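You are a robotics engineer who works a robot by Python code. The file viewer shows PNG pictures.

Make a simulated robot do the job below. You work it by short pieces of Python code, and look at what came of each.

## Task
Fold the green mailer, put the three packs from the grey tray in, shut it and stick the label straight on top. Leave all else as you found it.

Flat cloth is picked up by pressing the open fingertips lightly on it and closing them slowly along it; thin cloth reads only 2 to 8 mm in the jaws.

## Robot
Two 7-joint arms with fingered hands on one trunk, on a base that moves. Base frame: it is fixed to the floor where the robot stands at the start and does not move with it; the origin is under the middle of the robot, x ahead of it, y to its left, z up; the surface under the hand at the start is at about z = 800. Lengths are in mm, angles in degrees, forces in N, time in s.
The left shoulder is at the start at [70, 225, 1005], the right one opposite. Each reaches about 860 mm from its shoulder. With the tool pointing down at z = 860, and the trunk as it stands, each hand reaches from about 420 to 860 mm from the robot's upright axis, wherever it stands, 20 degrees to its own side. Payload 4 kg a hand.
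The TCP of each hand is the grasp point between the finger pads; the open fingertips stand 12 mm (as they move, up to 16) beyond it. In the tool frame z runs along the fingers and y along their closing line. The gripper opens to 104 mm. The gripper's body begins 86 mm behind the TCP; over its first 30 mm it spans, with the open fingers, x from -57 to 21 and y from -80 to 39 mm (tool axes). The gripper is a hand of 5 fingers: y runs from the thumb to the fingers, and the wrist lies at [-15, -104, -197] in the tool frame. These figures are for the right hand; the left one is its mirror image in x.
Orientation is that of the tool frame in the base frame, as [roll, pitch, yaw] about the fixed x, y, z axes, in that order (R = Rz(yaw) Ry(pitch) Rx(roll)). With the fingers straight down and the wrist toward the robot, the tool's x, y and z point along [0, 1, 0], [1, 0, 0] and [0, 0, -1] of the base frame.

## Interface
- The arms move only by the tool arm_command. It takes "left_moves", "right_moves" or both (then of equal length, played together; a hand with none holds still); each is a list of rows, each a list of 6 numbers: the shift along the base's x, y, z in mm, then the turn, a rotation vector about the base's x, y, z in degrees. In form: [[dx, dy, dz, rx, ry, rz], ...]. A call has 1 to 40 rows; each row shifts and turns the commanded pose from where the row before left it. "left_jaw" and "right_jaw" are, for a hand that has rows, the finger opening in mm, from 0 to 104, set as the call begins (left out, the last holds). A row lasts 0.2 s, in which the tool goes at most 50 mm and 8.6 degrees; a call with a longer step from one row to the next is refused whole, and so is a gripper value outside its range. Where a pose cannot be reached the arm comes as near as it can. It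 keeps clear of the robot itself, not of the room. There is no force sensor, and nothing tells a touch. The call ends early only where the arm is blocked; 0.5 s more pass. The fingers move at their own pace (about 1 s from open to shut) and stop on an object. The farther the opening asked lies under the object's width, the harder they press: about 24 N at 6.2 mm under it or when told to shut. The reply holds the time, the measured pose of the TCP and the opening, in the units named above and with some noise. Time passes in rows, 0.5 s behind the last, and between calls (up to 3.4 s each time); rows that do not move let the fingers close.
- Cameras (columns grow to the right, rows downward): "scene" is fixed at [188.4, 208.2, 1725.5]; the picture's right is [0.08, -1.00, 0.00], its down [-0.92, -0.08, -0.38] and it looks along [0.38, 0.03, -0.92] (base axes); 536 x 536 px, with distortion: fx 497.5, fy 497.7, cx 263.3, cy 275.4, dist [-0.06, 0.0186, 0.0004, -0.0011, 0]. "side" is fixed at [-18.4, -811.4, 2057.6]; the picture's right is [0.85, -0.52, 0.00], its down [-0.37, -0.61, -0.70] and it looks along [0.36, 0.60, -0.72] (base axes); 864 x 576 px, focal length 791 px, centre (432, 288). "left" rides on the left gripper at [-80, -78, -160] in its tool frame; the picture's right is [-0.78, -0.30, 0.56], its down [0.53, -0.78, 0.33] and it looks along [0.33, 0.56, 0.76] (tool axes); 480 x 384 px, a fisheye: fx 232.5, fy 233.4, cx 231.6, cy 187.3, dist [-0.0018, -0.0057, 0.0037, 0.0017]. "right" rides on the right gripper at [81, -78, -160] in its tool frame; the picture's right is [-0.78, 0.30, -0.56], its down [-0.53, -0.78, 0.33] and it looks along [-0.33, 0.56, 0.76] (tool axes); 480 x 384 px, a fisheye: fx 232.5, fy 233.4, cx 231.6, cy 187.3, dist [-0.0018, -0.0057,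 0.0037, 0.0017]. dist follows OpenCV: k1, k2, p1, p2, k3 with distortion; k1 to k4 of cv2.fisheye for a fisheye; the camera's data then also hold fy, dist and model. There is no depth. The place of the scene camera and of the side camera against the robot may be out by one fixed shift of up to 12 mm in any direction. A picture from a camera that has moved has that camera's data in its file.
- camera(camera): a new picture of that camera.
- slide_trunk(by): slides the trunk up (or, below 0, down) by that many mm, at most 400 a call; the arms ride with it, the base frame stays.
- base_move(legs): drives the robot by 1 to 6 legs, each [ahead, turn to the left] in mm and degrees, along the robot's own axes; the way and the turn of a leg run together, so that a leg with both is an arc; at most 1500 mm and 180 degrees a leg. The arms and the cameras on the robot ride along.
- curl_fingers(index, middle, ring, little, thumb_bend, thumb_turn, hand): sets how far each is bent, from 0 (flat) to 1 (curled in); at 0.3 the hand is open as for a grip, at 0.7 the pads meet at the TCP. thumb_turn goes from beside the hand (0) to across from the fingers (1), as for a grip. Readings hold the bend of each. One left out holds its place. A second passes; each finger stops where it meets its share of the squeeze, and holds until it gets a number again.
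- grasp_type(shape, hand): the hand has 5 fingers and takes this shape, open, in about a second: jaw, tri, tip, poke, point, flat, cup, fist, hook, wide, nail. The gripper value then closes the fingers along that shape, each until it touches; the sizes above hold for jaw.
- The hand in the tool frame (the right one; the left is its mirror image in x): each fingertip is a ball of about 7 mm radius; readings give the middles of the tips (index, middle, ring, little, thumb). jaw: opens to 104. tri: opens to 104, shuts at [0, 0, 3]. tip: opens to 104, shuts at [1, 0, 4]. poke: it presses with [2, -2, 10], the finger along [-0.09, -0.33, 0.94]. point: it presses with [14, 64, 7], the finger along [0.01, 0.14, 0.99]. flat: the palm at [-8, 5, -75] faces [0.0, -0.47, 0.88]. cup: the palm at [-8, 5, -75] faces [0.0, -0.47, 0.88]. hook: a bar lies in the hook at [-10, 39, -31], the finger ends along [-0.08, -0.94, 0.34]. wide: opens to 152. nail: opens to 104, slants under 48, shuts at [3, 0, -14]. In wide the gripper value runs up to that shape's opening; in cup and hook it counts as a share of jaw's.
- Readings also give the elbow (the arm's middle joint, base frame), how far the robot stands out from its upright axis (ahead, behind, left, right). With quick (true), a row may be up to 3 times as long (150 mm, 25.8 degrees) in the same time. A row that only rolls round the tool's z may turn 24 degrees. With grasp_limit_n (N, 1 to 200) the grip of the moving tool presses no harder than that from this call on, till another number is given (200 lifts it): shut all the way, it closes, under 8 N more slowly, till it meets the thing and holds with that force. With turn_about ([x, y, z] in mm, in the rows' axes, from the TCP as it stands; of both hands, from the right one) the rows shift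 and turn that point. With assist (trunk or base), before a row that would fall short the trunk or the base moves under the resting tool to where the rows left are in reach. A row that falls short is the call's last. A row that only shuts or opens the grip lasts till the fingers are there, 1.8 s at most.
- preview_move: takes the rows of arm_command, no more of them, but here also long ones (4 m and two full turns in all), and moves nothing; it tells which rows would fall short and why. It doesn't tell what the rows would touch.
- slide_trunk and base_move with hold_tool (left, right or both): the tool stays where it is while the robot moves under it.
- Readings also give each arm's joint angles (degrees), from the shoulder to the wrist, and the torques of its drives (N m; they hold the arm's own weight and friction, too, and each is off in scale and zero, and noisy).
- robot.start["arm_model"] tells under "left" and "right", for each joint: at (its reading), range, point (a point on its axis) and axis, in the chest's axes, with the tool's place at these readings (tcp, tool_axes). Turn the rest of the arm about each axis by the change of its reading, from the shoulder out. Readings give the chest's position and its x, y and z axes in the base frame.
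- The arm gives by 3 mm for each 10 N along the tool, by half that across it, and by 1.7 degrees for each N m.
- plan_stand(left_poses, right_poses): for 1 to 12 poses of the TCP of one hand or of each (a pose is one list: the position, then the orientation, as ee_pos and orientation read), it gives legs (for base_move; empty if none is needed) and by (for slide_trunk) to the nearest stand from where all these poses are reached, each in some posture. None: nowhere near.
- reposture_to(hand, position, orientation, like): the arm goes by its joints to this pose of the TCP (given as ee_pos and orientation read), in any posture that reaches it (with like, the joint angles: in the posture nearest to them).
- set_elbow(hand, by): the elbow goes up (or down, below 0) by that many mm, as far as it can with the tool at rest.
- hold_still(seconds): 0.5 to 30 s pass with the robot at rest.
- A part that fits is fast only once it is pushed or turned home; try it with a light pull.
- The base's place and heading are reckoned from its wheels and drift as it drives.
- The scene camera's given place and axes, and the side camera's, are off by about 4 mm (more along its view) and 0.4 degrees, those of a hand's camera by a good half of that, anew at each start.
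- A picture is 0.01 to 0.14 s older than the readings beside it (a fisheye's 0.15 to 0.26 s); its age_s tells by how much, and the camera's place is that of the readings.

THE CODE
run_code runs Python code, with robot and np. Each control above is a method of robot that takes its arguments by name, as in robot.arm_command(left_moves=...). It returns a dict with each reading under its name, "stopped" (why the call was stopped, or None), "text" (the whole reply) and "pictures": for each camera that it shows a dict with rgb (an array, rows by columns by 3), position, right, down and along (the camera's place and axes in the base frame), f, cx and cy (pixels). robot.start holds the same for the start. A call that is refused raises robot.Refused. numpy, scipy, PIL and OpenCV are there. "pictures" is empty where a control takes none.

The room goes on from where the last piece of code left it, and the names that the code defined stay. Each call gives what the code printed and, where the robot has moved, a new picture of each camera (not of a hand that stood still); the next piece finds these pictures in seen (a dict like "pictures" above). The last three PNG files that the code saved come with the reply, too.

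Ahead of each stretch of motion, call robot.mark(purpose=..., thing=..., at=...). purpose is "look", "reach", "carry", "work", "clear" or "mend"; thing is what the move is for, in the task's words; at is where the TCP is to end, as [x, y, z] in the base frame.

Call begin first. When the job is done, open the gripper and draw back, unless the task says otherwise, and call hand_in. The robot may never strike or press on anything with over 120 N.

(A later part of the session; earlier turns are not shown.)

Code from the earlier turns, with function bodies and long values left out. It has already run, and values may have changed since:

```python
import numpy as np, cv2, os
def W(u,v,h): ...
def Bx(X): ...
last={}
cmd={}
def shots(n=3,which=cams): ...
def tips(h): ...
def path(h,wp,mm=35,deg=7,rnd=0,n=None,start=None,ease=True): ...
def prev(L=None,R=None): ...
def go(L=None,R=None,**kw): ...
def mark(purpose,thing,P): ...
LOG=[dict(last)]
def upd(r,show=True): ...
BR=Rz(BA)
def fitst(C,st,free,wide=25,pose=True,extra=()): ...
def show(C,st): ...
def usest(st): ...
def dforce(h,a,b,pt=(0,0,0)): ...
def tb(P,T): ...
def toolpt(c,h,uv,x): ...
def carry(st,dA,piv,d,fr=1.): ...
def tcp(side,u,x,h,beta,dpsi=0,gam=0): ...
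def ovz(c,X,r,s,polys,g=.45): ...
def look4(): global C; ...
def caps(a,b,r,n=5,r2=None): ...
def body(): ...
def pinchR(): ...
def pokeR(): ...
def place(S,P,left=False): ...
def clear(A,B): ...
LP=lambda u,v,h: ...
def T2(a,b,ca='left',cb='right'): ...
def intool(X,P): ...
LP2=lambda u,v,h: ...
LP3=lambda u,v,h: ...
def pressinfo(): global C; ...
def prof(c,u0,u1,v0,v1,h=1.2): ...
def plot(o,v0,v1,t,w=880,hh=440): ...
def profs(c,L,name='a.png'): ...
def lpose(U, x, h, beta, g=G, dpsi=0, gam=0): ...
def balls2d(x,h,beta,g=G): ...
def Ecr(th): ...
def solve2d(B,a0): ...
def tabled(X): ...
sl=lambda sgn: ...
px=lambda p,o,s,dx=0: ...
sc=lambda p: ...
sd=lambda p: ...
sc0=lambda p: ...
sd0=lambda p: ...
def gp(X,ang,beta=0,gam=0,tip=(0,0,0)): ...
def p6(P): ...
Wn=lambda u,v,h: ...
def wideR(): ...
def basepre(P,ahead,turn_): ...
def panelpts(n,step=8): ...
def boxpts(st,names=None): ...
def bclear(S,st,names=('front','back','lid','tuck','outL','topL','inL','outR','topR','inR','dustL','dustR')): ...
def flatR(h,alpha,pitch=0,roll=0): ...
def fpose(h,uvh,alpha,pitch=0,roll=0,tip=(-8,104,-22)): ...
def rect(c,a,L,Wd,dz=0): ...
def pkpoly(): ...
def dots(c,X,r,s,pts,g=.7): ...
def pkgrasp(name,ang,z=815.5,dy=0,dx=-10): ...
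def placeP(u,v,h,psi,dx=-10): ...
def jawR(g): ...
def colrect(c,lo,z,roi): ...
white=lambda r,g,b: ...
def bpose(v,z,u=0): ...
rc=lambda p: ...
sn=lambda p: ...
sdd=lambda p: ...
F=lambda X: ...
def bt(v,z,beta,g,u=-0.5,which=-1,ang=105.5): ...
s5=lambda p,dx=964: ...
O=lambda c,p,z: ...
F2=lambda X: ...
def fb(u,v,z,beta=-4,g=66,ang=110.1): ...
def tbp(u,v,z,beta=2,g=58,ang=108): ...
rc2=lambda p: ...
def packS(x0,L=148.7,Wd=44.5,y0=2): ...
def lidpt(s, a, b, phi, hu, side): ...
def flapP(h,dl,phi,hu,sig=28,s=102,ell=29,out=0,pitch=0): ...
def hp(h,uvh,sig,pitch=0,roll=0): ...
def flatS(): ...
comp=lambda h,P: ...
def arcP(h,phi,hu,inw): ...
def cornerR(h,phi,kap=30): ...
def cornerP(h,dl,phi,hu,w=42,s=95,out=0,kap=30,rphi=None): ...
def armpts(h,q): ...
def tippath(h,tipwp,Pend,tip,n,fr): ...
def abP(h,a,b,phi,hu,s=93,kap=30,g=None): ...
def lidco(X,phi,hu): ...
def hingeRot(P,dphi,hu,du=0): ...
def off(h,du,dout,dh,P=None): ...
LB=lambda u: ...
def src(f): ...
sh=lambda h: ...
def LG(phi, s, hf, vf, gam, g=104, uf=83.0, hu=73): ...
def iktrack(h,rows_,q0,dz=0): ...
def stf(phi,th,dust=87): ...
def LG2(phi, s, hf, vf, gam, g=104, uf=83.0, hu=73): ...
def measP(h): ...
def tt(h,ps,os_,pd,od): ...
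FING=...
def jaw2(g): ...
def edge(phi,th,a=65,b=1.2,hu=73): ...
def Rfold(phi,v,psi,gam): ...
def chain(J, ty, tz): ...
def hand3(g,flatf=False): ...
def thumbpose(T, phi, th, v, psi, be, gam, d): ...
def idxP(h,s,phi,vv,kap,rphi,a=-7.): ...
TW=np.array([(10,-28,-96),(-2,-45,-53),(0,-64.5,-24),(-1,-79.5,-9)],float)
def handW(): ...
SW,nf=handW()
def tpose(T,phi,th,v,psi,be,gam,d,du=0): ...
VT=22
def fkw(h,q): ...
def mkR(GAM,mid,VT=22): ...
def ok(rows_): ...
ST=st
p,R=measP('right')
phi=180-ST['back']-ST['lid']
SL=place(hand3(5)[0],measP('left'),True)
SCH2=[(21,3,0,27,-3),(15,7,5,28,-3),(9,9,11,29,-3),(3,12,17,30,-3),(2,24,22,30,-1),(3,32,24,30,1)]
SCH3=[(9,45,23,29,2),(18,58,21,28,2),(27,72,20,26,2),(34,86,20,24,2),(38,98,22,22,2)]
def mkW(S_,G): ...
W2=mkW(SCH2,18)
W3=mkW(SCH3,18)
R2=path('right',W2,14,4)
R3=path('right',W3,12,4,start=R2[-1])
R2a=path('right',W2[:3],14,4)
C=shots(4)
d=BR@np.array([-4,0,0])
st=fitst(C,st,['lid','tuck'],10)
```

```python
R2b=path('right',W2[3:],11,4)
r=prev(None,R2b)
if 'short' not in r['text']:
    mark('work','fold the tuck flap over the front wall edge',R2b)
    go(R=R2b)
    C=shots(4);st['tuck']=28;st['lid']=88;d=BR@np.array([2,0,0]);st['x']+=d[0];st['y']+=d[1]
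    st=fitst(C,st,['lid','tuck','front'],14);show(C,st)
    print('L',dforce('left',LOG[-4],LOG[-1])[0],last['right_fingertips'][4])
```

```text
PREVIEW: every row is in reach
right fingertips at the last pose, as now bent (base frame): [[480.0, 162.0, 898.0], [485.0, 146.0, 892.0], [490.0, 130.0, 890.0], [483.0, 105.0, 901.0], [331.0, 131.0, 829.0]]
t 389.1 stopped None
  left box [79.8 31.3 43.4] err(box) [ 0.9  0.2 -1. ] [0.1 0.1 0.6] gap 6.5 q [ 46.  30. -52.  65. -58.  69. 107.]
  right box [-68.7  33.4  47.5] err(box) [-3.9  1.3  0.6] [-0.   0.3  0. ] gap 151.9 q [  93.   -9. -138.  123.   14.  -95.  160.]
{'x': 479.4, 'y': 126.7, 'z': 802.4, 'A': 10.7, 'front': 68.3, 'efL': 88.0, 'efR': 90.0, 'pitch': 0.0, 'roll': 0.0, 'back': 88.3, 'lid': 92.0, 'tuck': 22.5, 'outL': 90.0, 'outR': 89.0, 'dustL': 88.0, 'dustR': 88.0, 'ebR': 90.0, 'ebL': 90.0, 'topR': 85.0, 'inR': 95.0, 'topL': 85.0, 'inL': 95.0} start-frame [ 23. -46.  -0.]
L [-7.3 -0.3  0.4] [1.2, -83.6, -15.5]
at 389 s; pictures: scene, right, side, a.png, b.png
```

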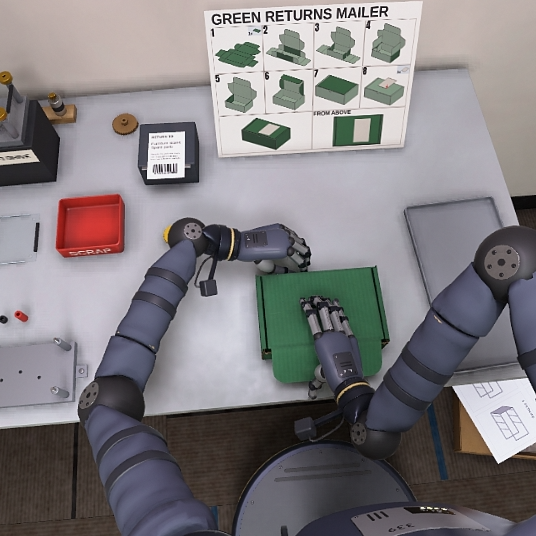

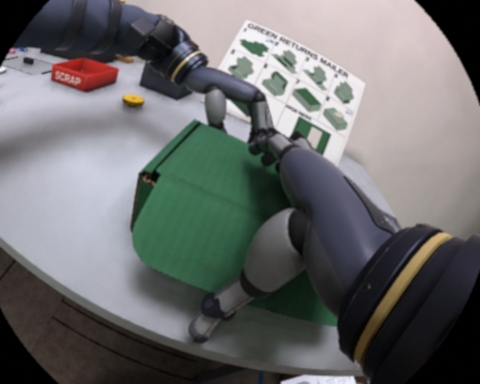

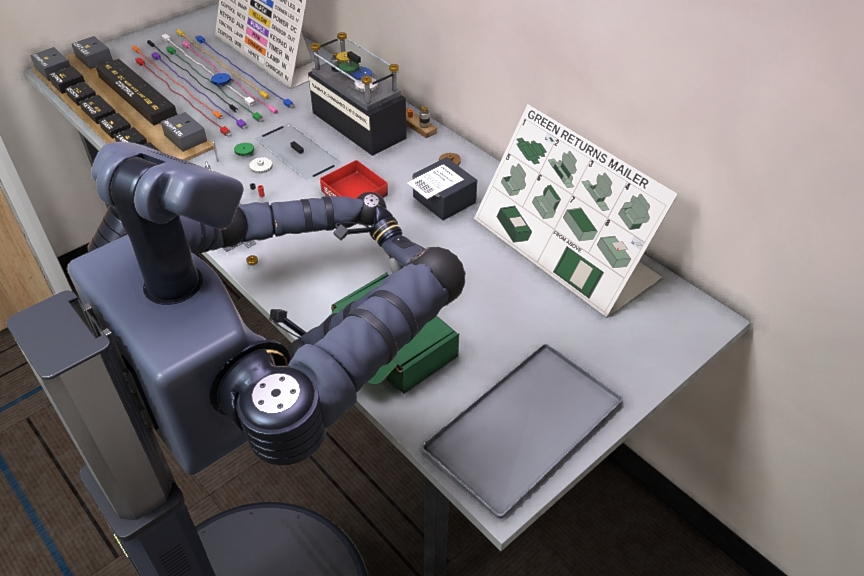

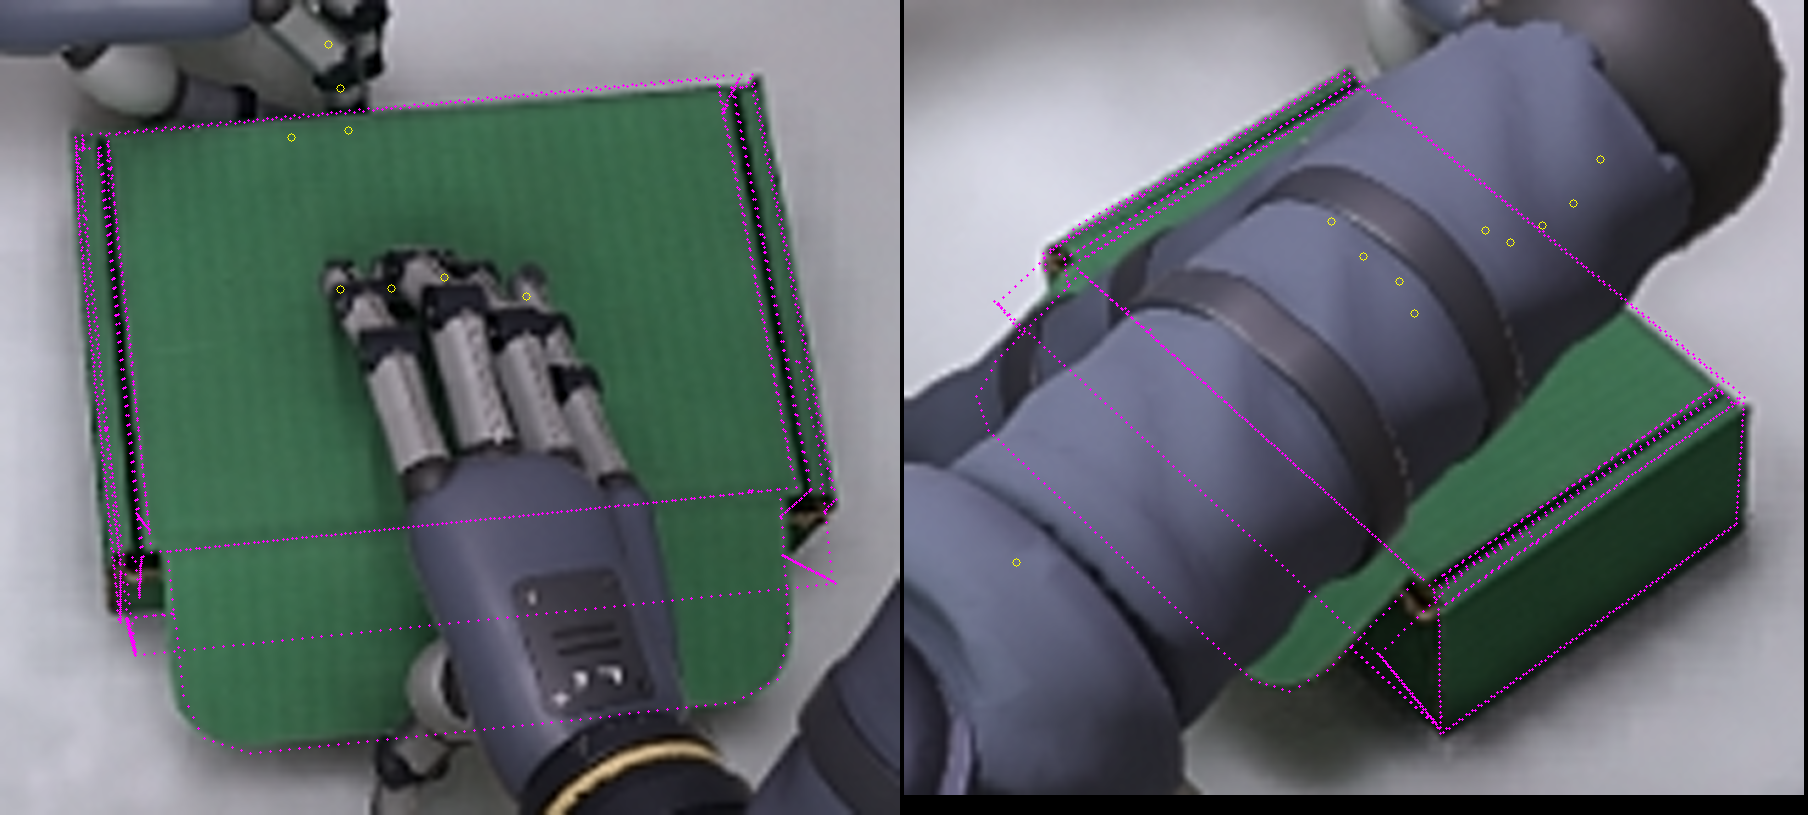

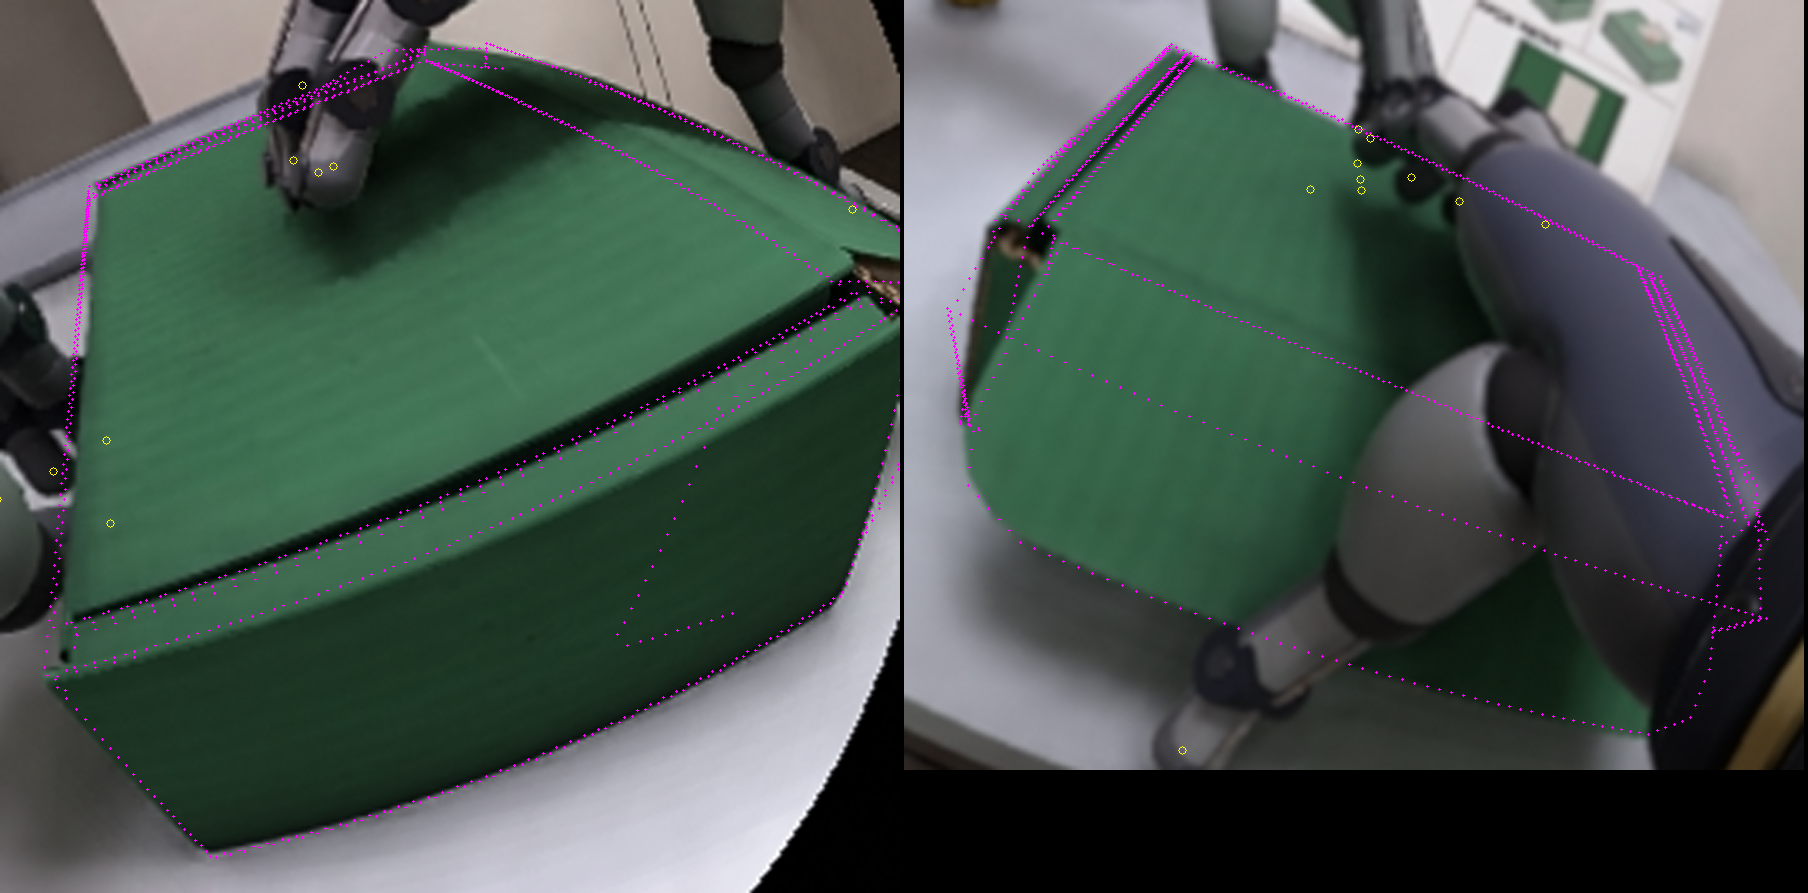

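```python
SCH3=[(3,33,30,30,4),(9,43,32,31,6),(17,55,30,31,6),(25,68,26,29,5)]
W3=mkW(SCH3,18)
R3=path('right',W3,9,4)
print(len(R3));r=prev(None,R3)
if 'short' not in r['text']:
    mark('work','fold the tuck flap of the green mailer',R3)
    go(R=R3)
    C=shots(4);st['tuck']=64;st['lid']=68;st['front']=87.8
    st=fitst(C,st,['lid','tuck'],24);show(C,st)
    print('L',dforce('left',LOG[-5],LOG[-1])[0],last['right_fingertips'][4])
```

```text
3 33 E [-123.   47.] e -8 line 7 i 30 fing 17 thenar 20 front 35 left 57 ttip [-134.   28.   19.] wr [-243.  -43.  158.]
9 43 E [-119.   57.] e -6 line 4 i 34 fing 23 thenar 17 front 36 left 56 ttip [-128.   29.   28.] wr [-241.  -43.  163.]
17 55 E [-112.   73.] e -8 line -1 i 38 fing 18 thenar 16 front 31 left 51 ttip [-122.   29.   44.] wr [-230.  -43.  183.]
25 68 E [-102.   87.] e -12 line -5 i 43 fing 13 thenar 14 front 24 left 42 ttip [-114.   28.   61.] wr [-212.  -43.  207.]
8
PREVIEW: every row is in reach
right fingertips at the last pose, as now bent (base frame): [[504.0, 165.0, 942.0], [509.0, 150.0, 936.0], [514.0, 134.0, 935.0], [507.0, 108.0, 945.0], [357.0, 135.0, 868.0]]
t 391.1 stopped None
  left box [79.7 31.  43. ] err(box) [ 0.8 -0.  -1.4] [0.2 0.  0.3] gap 7.5 q [ 47.  30. -52.  65. -58.  69. 106.]
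  right box [-41.1  32.7  86.7] err(box) [-2.5  0.9 -1.8] [-0.2 -0.1 -0.1] gap 151.8 q [  90.    2. -128.  125.    9.  -96.  144.]
{'x': 479.3, 'y': 127.5, 'z': 802.4, 'A': 11.2, 'front': 87.8, 'efL': 88.0, 'efR': 90.0, 'pitch': 0.0, 'roll': 0.0, 'back': 88.3, 'lid': 69.5, 'tuck': 71.0, 'outL': 90.0, 'outR': 89.0, 'dustL': 88.0, 'dustR': 88.0, 'ebR': 90.0, 'ebL': 90.0, 'topR': 85.0, 'inR': 95.0, 'topL': 85.0, 'inL': 95.0} start-frame [ 23.2 -45.3  -0. ]
L [-6.  -0.  -0.1] [0.0, -83.1, -15.9]
at 391 s; pictures: scene, right, side, a.png, b.png
```

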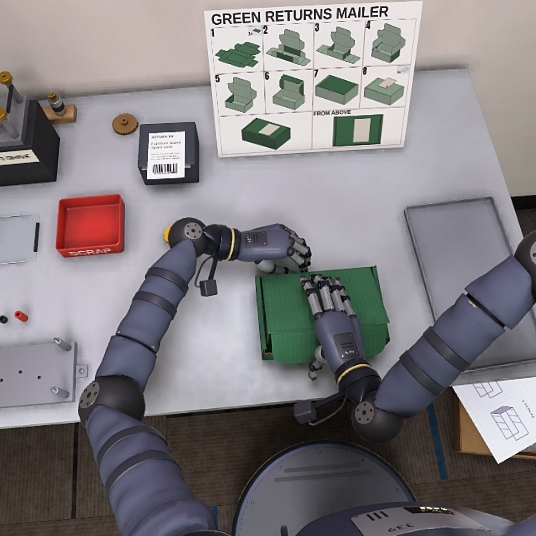

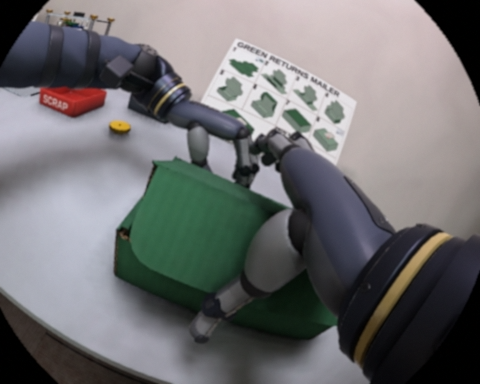

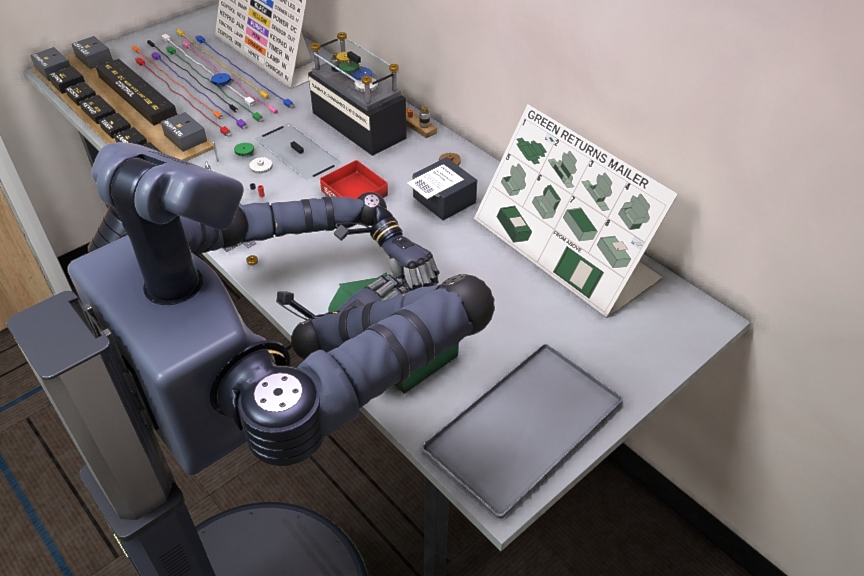

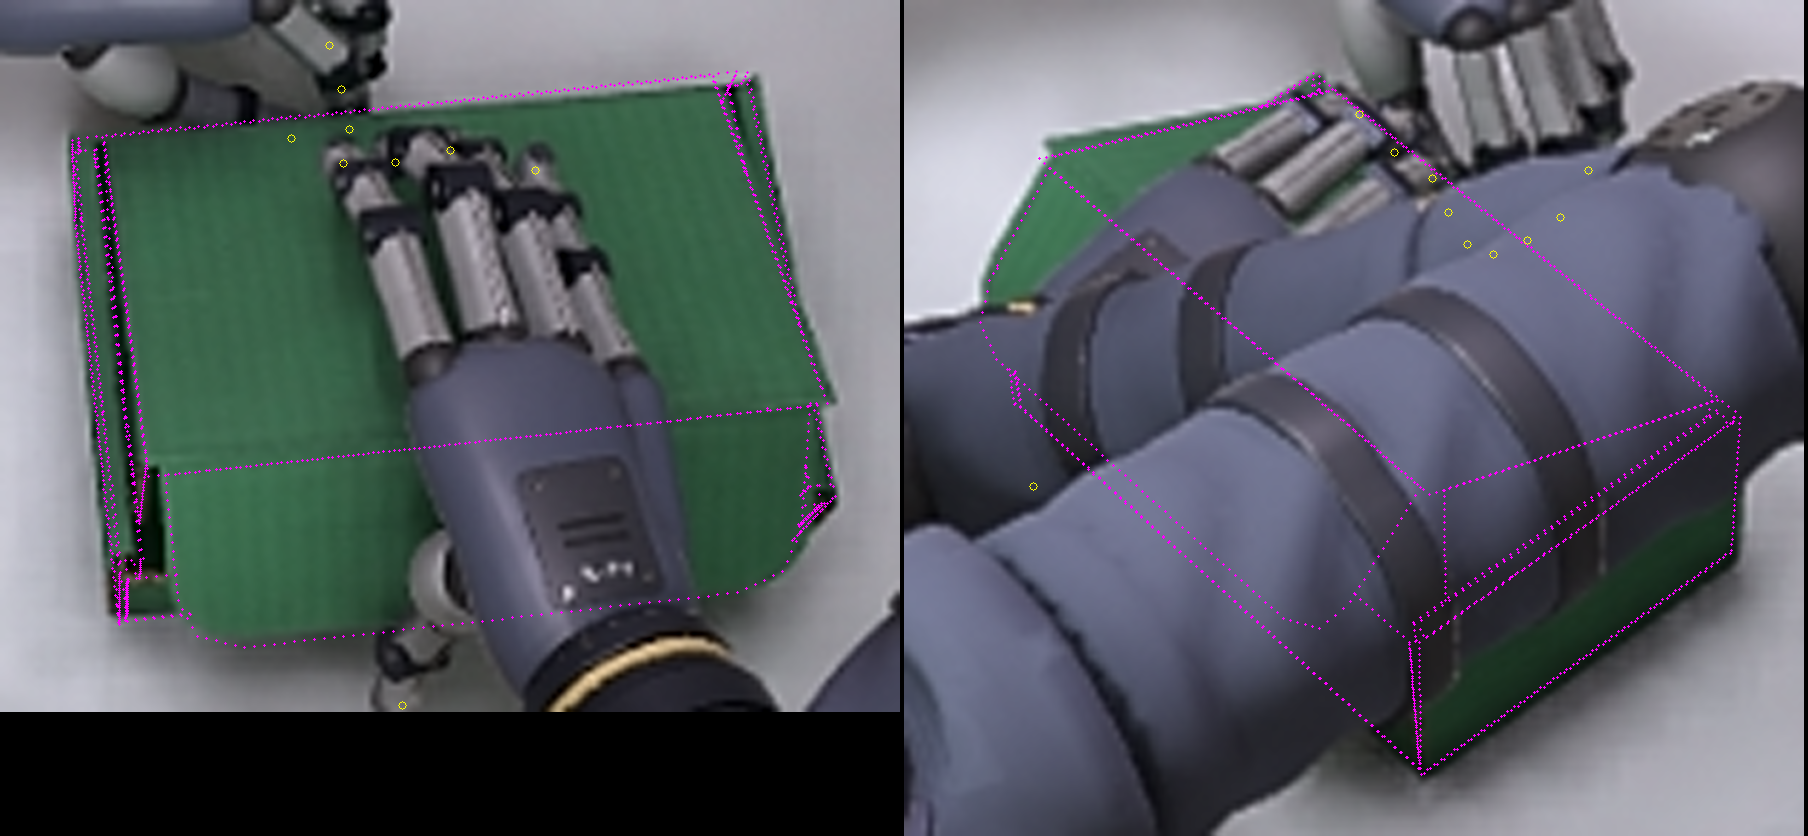

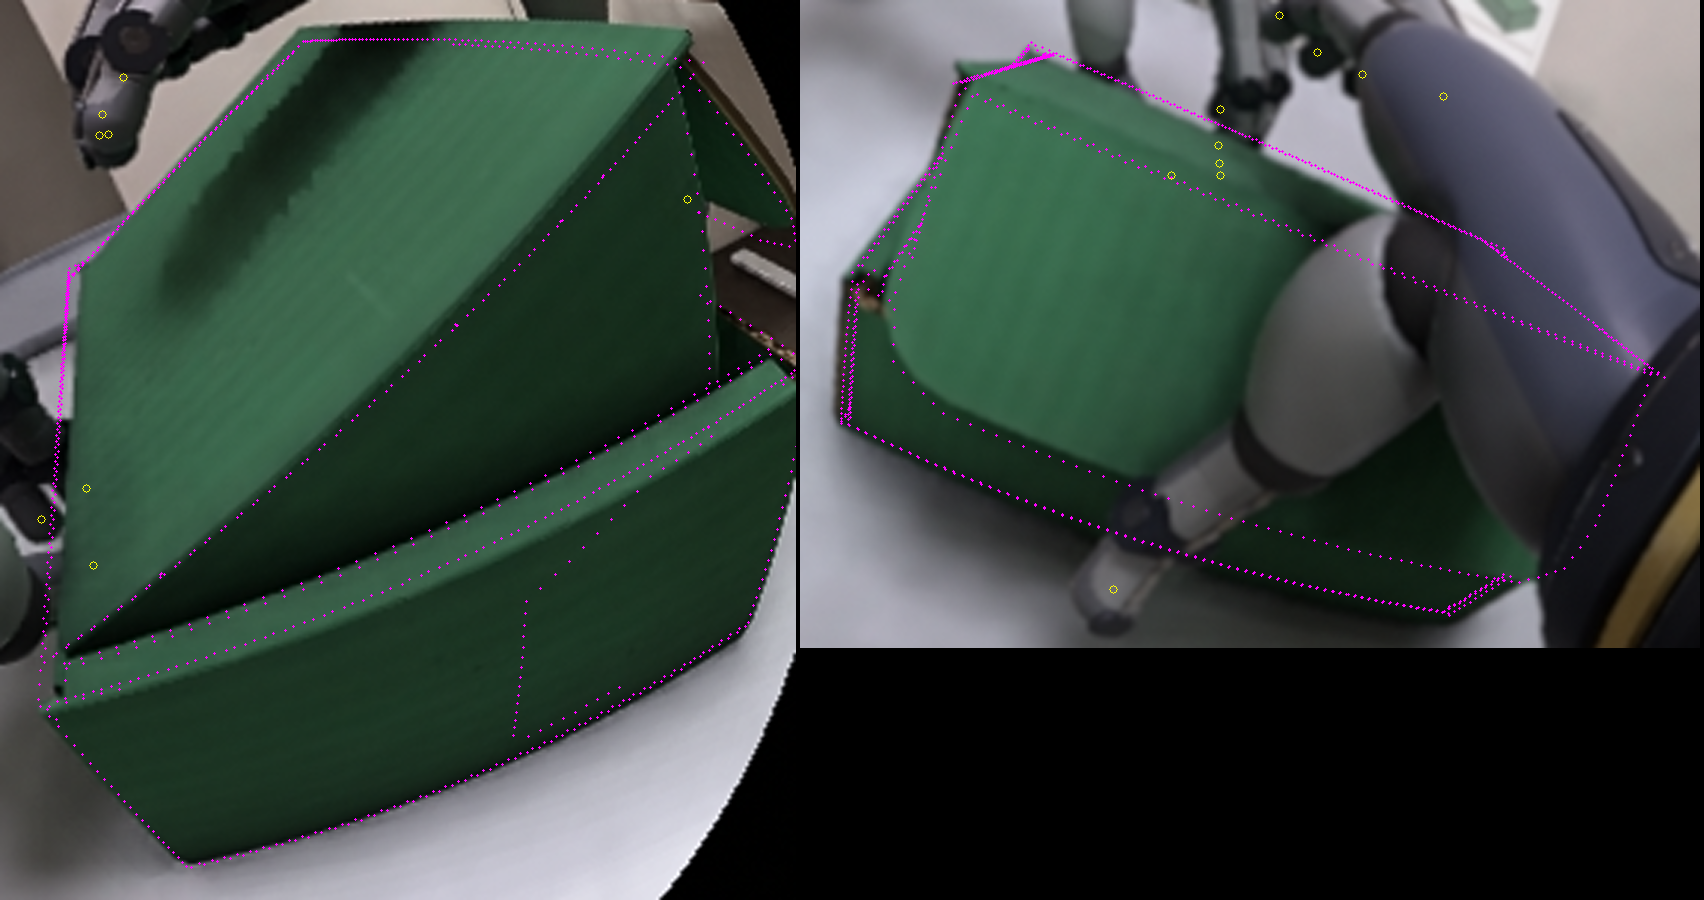

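```python
from scipy.optimize import brentq
def fingS(y,names=('index','middle','ring')):
    S=[]
    for n in names:
        J=chain(FING[n],y,FING[n][3][2]);S+=caps(J[0],J[1],10,6,9)+caps(J[1],J[2],9,5,8.3)+caps(J[2],J[3],8.3,4,7.8)
    return S
def lidgap(S,P,phi,hu=73):
    X,r=place(S,P);b=(X-W(0,0,0))@BR;p=np.radians(phi);x=hu-b[:,0];z=b[:,2]-71
    s=x*np.cos(p)+z*np.sin(p);a=-(x*np.sin(p)-z*np.cos(p))-r-1.2
    a=np.where((s>0)&(s<140),a,99);k=a.argmin();return a[k],s[k]
F47=fingS(46.6)
def solveP(T,phi,th,d,du,gap=0,F=F47,G=18):
    f=lambda be:lidgap(F,tpose(T,phi,th,VT,0,be,G,d,du)[0],phi)[0]-gap
    be=brentq(f,-5,55);P,e=tpose(T,phi,th,VT,0,be,G,d,du)
    print(phi,th,d,'beta',round(be,1),'e',round(e),'s',round(lidgap(F,P,phi)[1]),'E',np.round(edge(phi,th)),'ball',tb(P,[T[3]])[0],'thenar',bclear(place(SW[nf:nf+5],P),stf(phi,th),['lid','tuck'])[0],'palm',bclear(place(SW[:32],P),stf(phi,th),['lid','tuck'])[0],'front',bclear(place(SW[nf:],P),stf(phi,th),['front'])[0])
    return P
PA=solveP(TW,32,76,31,5,4)
PB=[solveP(TW,33,78,24,5,-2),solveP(TW,34,80,16,4,-2),solveP(TW,35,82,9,4,-2)]
T30=np.array([(12,-28,-96),(2,-43,-53),(2,-53,-21.5),(0,-59.5,2)],float)
print(tb(PB[-1],T30))
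for ph,th in [(35,100),(35,104),(35,108)]: print(ph,th,edge(ph,th).round())
RA=path('right',[PA],9,4)
r=prev(None,RA+path('right',PB,8,4,start=PA))
```

```text
32 76 31 beta 31.3 e -7 s 78 E [-93. 101.] ball [-103.   29.   72.] thenar 15 palm 14 front 19
33 78 24 beta 21.8 e -16 s 68 E [-91. 102.] ball [-103.   27.   82.] thenar 14 palm 13 front 23
34 80 16 beta 15.3 e -33 s 62 E [-89. 103.] ball [-100.   25.   94.] thenar 13 palm 18 front 27
35 82 9 beta 10.1 e -38 s 55 E [-86. 104.] ball [-95.  24. 102.] thenar 9 palm 22 front 29
[[-59.   9. 197.]
 [-66.  13. 151.]
 [-71.  23. 119.]
 [-73.  28.  96.]]
35 100 [-70.  93.]
35 104 [-66.  91.]
35 108 [-61.  89.]
PREVIEW: every row is in reach
right fingertips at the last pose, as now bent (base frame): [[539.0, 167.0, 941.0], [543.0, 151.0, 935.0], [547.0, 135.0, 933.0], [543.0, 110.0, 946.0], [378.0, 133.0, 910.0]]
at 391 s; pictures: scene, side
```

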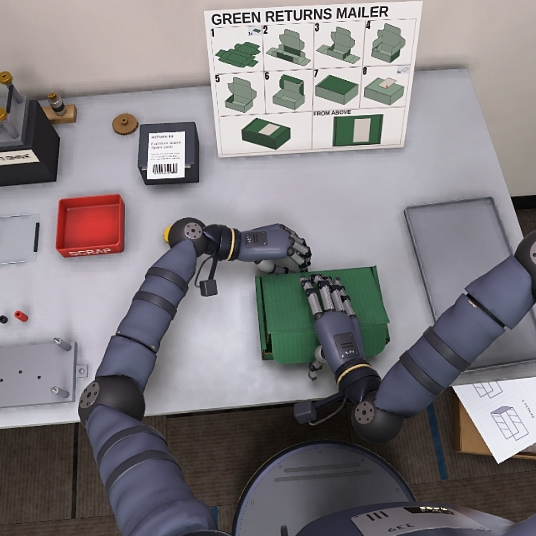

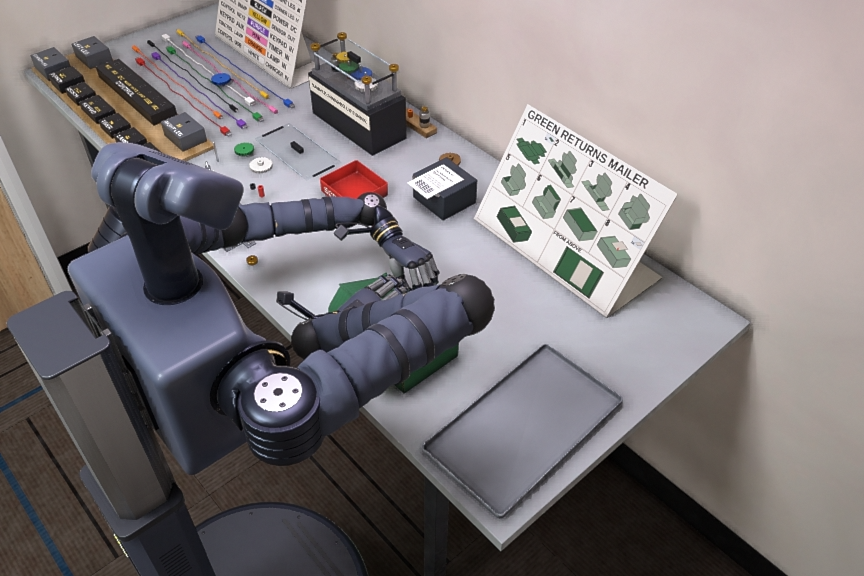

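```python
mark('work','fold the tuck flap and lay the fingers on the lid',RA)
go(R=RA)
r=robot.curl_fingers(index=0.41,middle=0.40,ring=0.40,little=0.3,hand='right');upd(r)
print(last['right_fingertips'],last['right_bend'])
C=shots(4);st['tuck']=76;st['lid']=60
st=fitst(C,st,['lid','tuck'],10);show(C,st)
print([lidco(x,91.7-st['lid'],72) for x in tips('right')])
```

```text
t 392.3 stopped None
  left box [79.4 31.1 43.4] err(box) [ 0.5  0.1 -1. ] [-0.1  0.1  0.3] gap 6.2 q [ 47.  30. -52.  65. -58.  69. 107.]
  right box [-31.3  32.1 105.7] err(box) [-0.9 -0.3 -0.4] [-0.2  0.5 -0.1] gap 152.1 q [  86.    6. -124.  125.    3. -100.  137.]
t 393.6 stopped None
  left box [79.6 33.4 43.4] err(box) [ 0.7  2.4 -1. ] [0.2 0.  0.3] gap 7.3 q [ 47.  30. -52.  65. -58.  69. 107.]
  right box [-31.1  32.1 105.8] err(box) [-0.7 -0.4 -0.3] [-0.1  0.4 -0.3] gap 123.6 q [  86.    6. -124.  125.    3. -100.  137.]
[[6.4, 55.4, 0.9], [-11.2, 54.7, 2.2], [-27.1, 49.9, -1.3], [-43.9, 61.1, -22.1], [-2.2, -81.9, -13.3]] [0.34, 0.33, 0.37, 0.26, 0.0, 1.0]
{'x': 477.9, 'y': 125.9, 'z': 802.4, 'A': 9.7, 'front': 87.8, 'efL': 88.0, 'efR': 90.0, 'pitch': 0.0, 'roll': 0.0, 'back': 88.3, 'lid': 62.0, 'tuck': 80.5, 'outL': 90.0, 'outR': 89.0, 'dustL': 88.0, 'dustR': 88.0, 'ebR': 90.0, 'ebL': 90.0, 'topR': 85.0, 'inR': 95.0, 'topL': 85.0, 'inL': 95.0} start-frame [ 21.4 -46.4  -0. ]
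[array([ 80.5, -28. , -63.2]), array([ 75.1, -24.1, -79.5]), array([ 76.2, -19.1, -95.7]), array([ 83.5, -36. , -84.7]), array([157.4,  86.4, -75.2])]
at 394 s; pictures: scene, right, side, a.png, b.png
```

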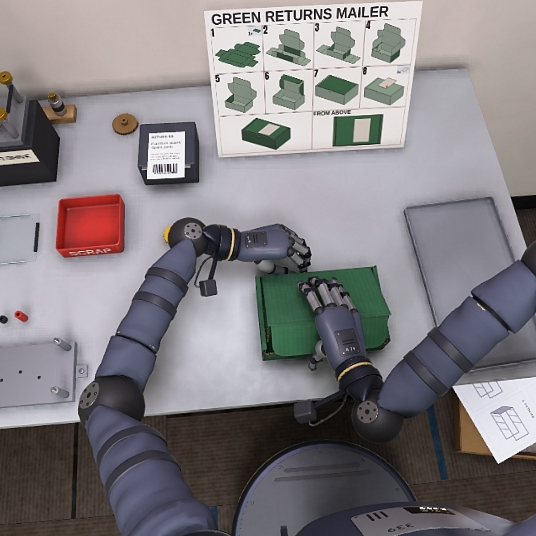

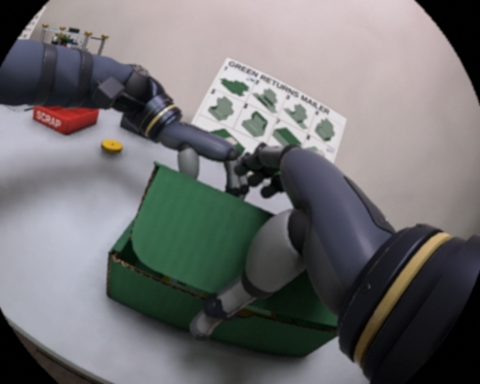

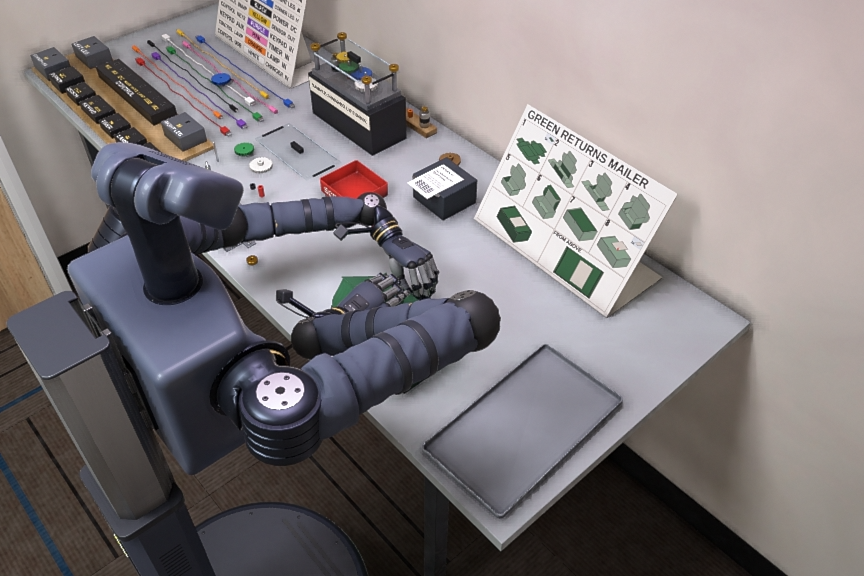

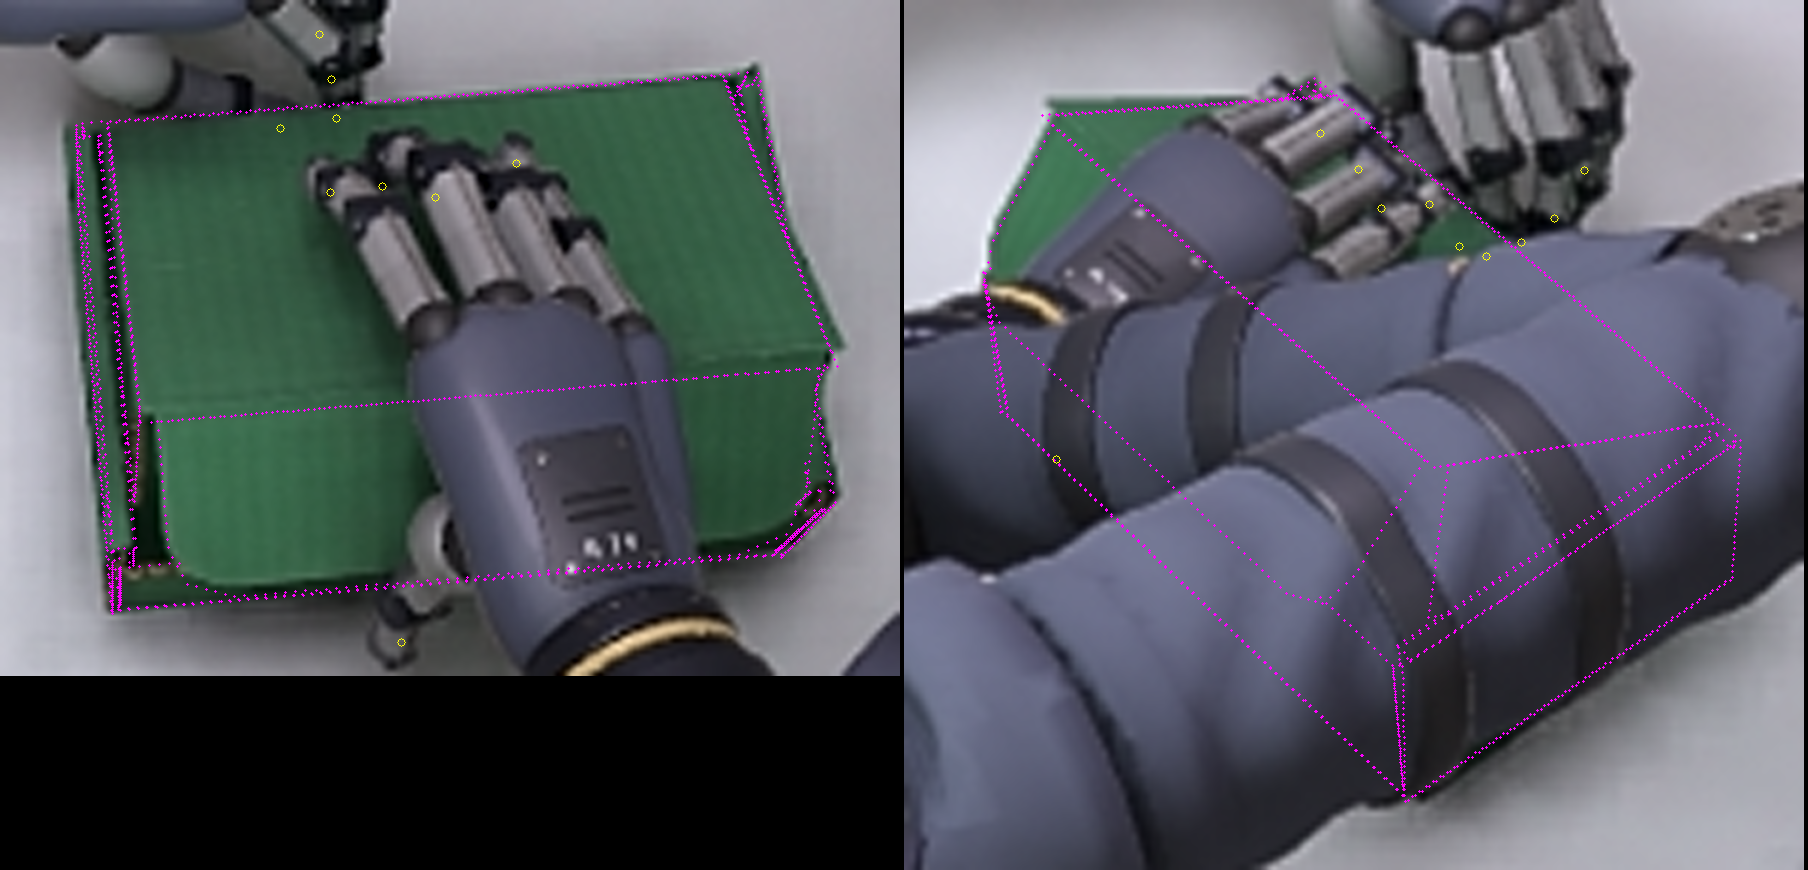

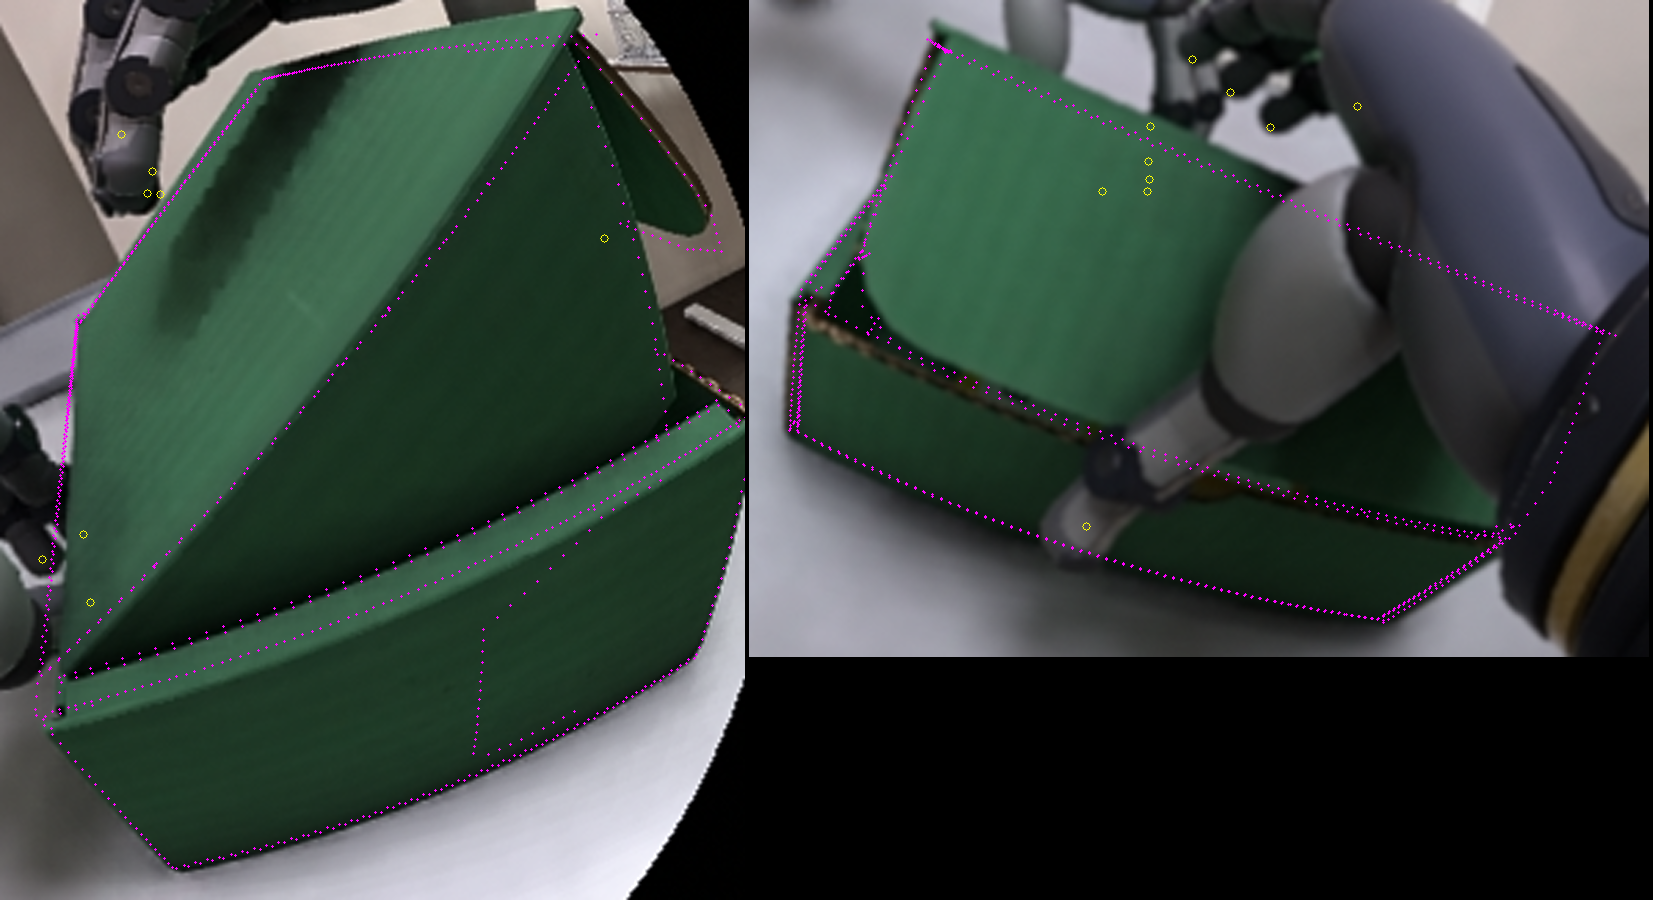

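```python
import re,ast
def settled(h):
    t=robot.preview_move(**{h+'_moves':[[0,0,0,0,0,0]]})['text']
    X=np.array(ast.literal_eval(re.search(h+r' fingertips[^:]*: (\[\[.*?\]\])',t).group(1)))
    return (X-cmd[h][0])@cmd[h][1],X
T,X=settled('right');print(np.round(T,1));print([lidco(x,32,72) for x in X])
C=shots(4)
st2=dict(st);st2.update(lid=59.5,tuck=80,x=479,y=127,A=10.5)
st2=fitst(C,st2,['lid','tuck'],3);show(C,st2)
```

```text
[[  7.3  56.3   0.9]
 [ -9.5  55.2   2.1]
 [-27.2  50.   -0.8]
 [-43.2  61.9 -21.8]
 [ -1.2 -81.4 -12.5]]
[array([ 81.4, -26.5, -61.7]), array([ 76.2, -22.7, -77.3]), array([ 76.1, -16.8, -95.1]), array([ 84.2, -34.1, -86. ]), array([152.2,  92.1, -73.9])]
{'x': 478.1, 'y': 126.4, 'z': 802.4, 'A': 10.5, 'front': 87.8, 'efL': 88.0, 'efR': 90.0, 'pitch': 0.0, 'roll': 0.0, 'back': 88.3, 'lid': 63.5, 'tuck': 82.5, 'outL': 90.0, 'outR': 89.0, 'dustL': 88.0, 'dustR': 88.0, 'ebR': 90.0, 'ebL': 90.0, 'topR': 85.0, 'inR': 95.0, 'topL': 85.0, 'inL': 95.0} start-frame [ 21.7 -46.   -0. ]
at 394 s; pictures: scene, side, a.png, b.png
```

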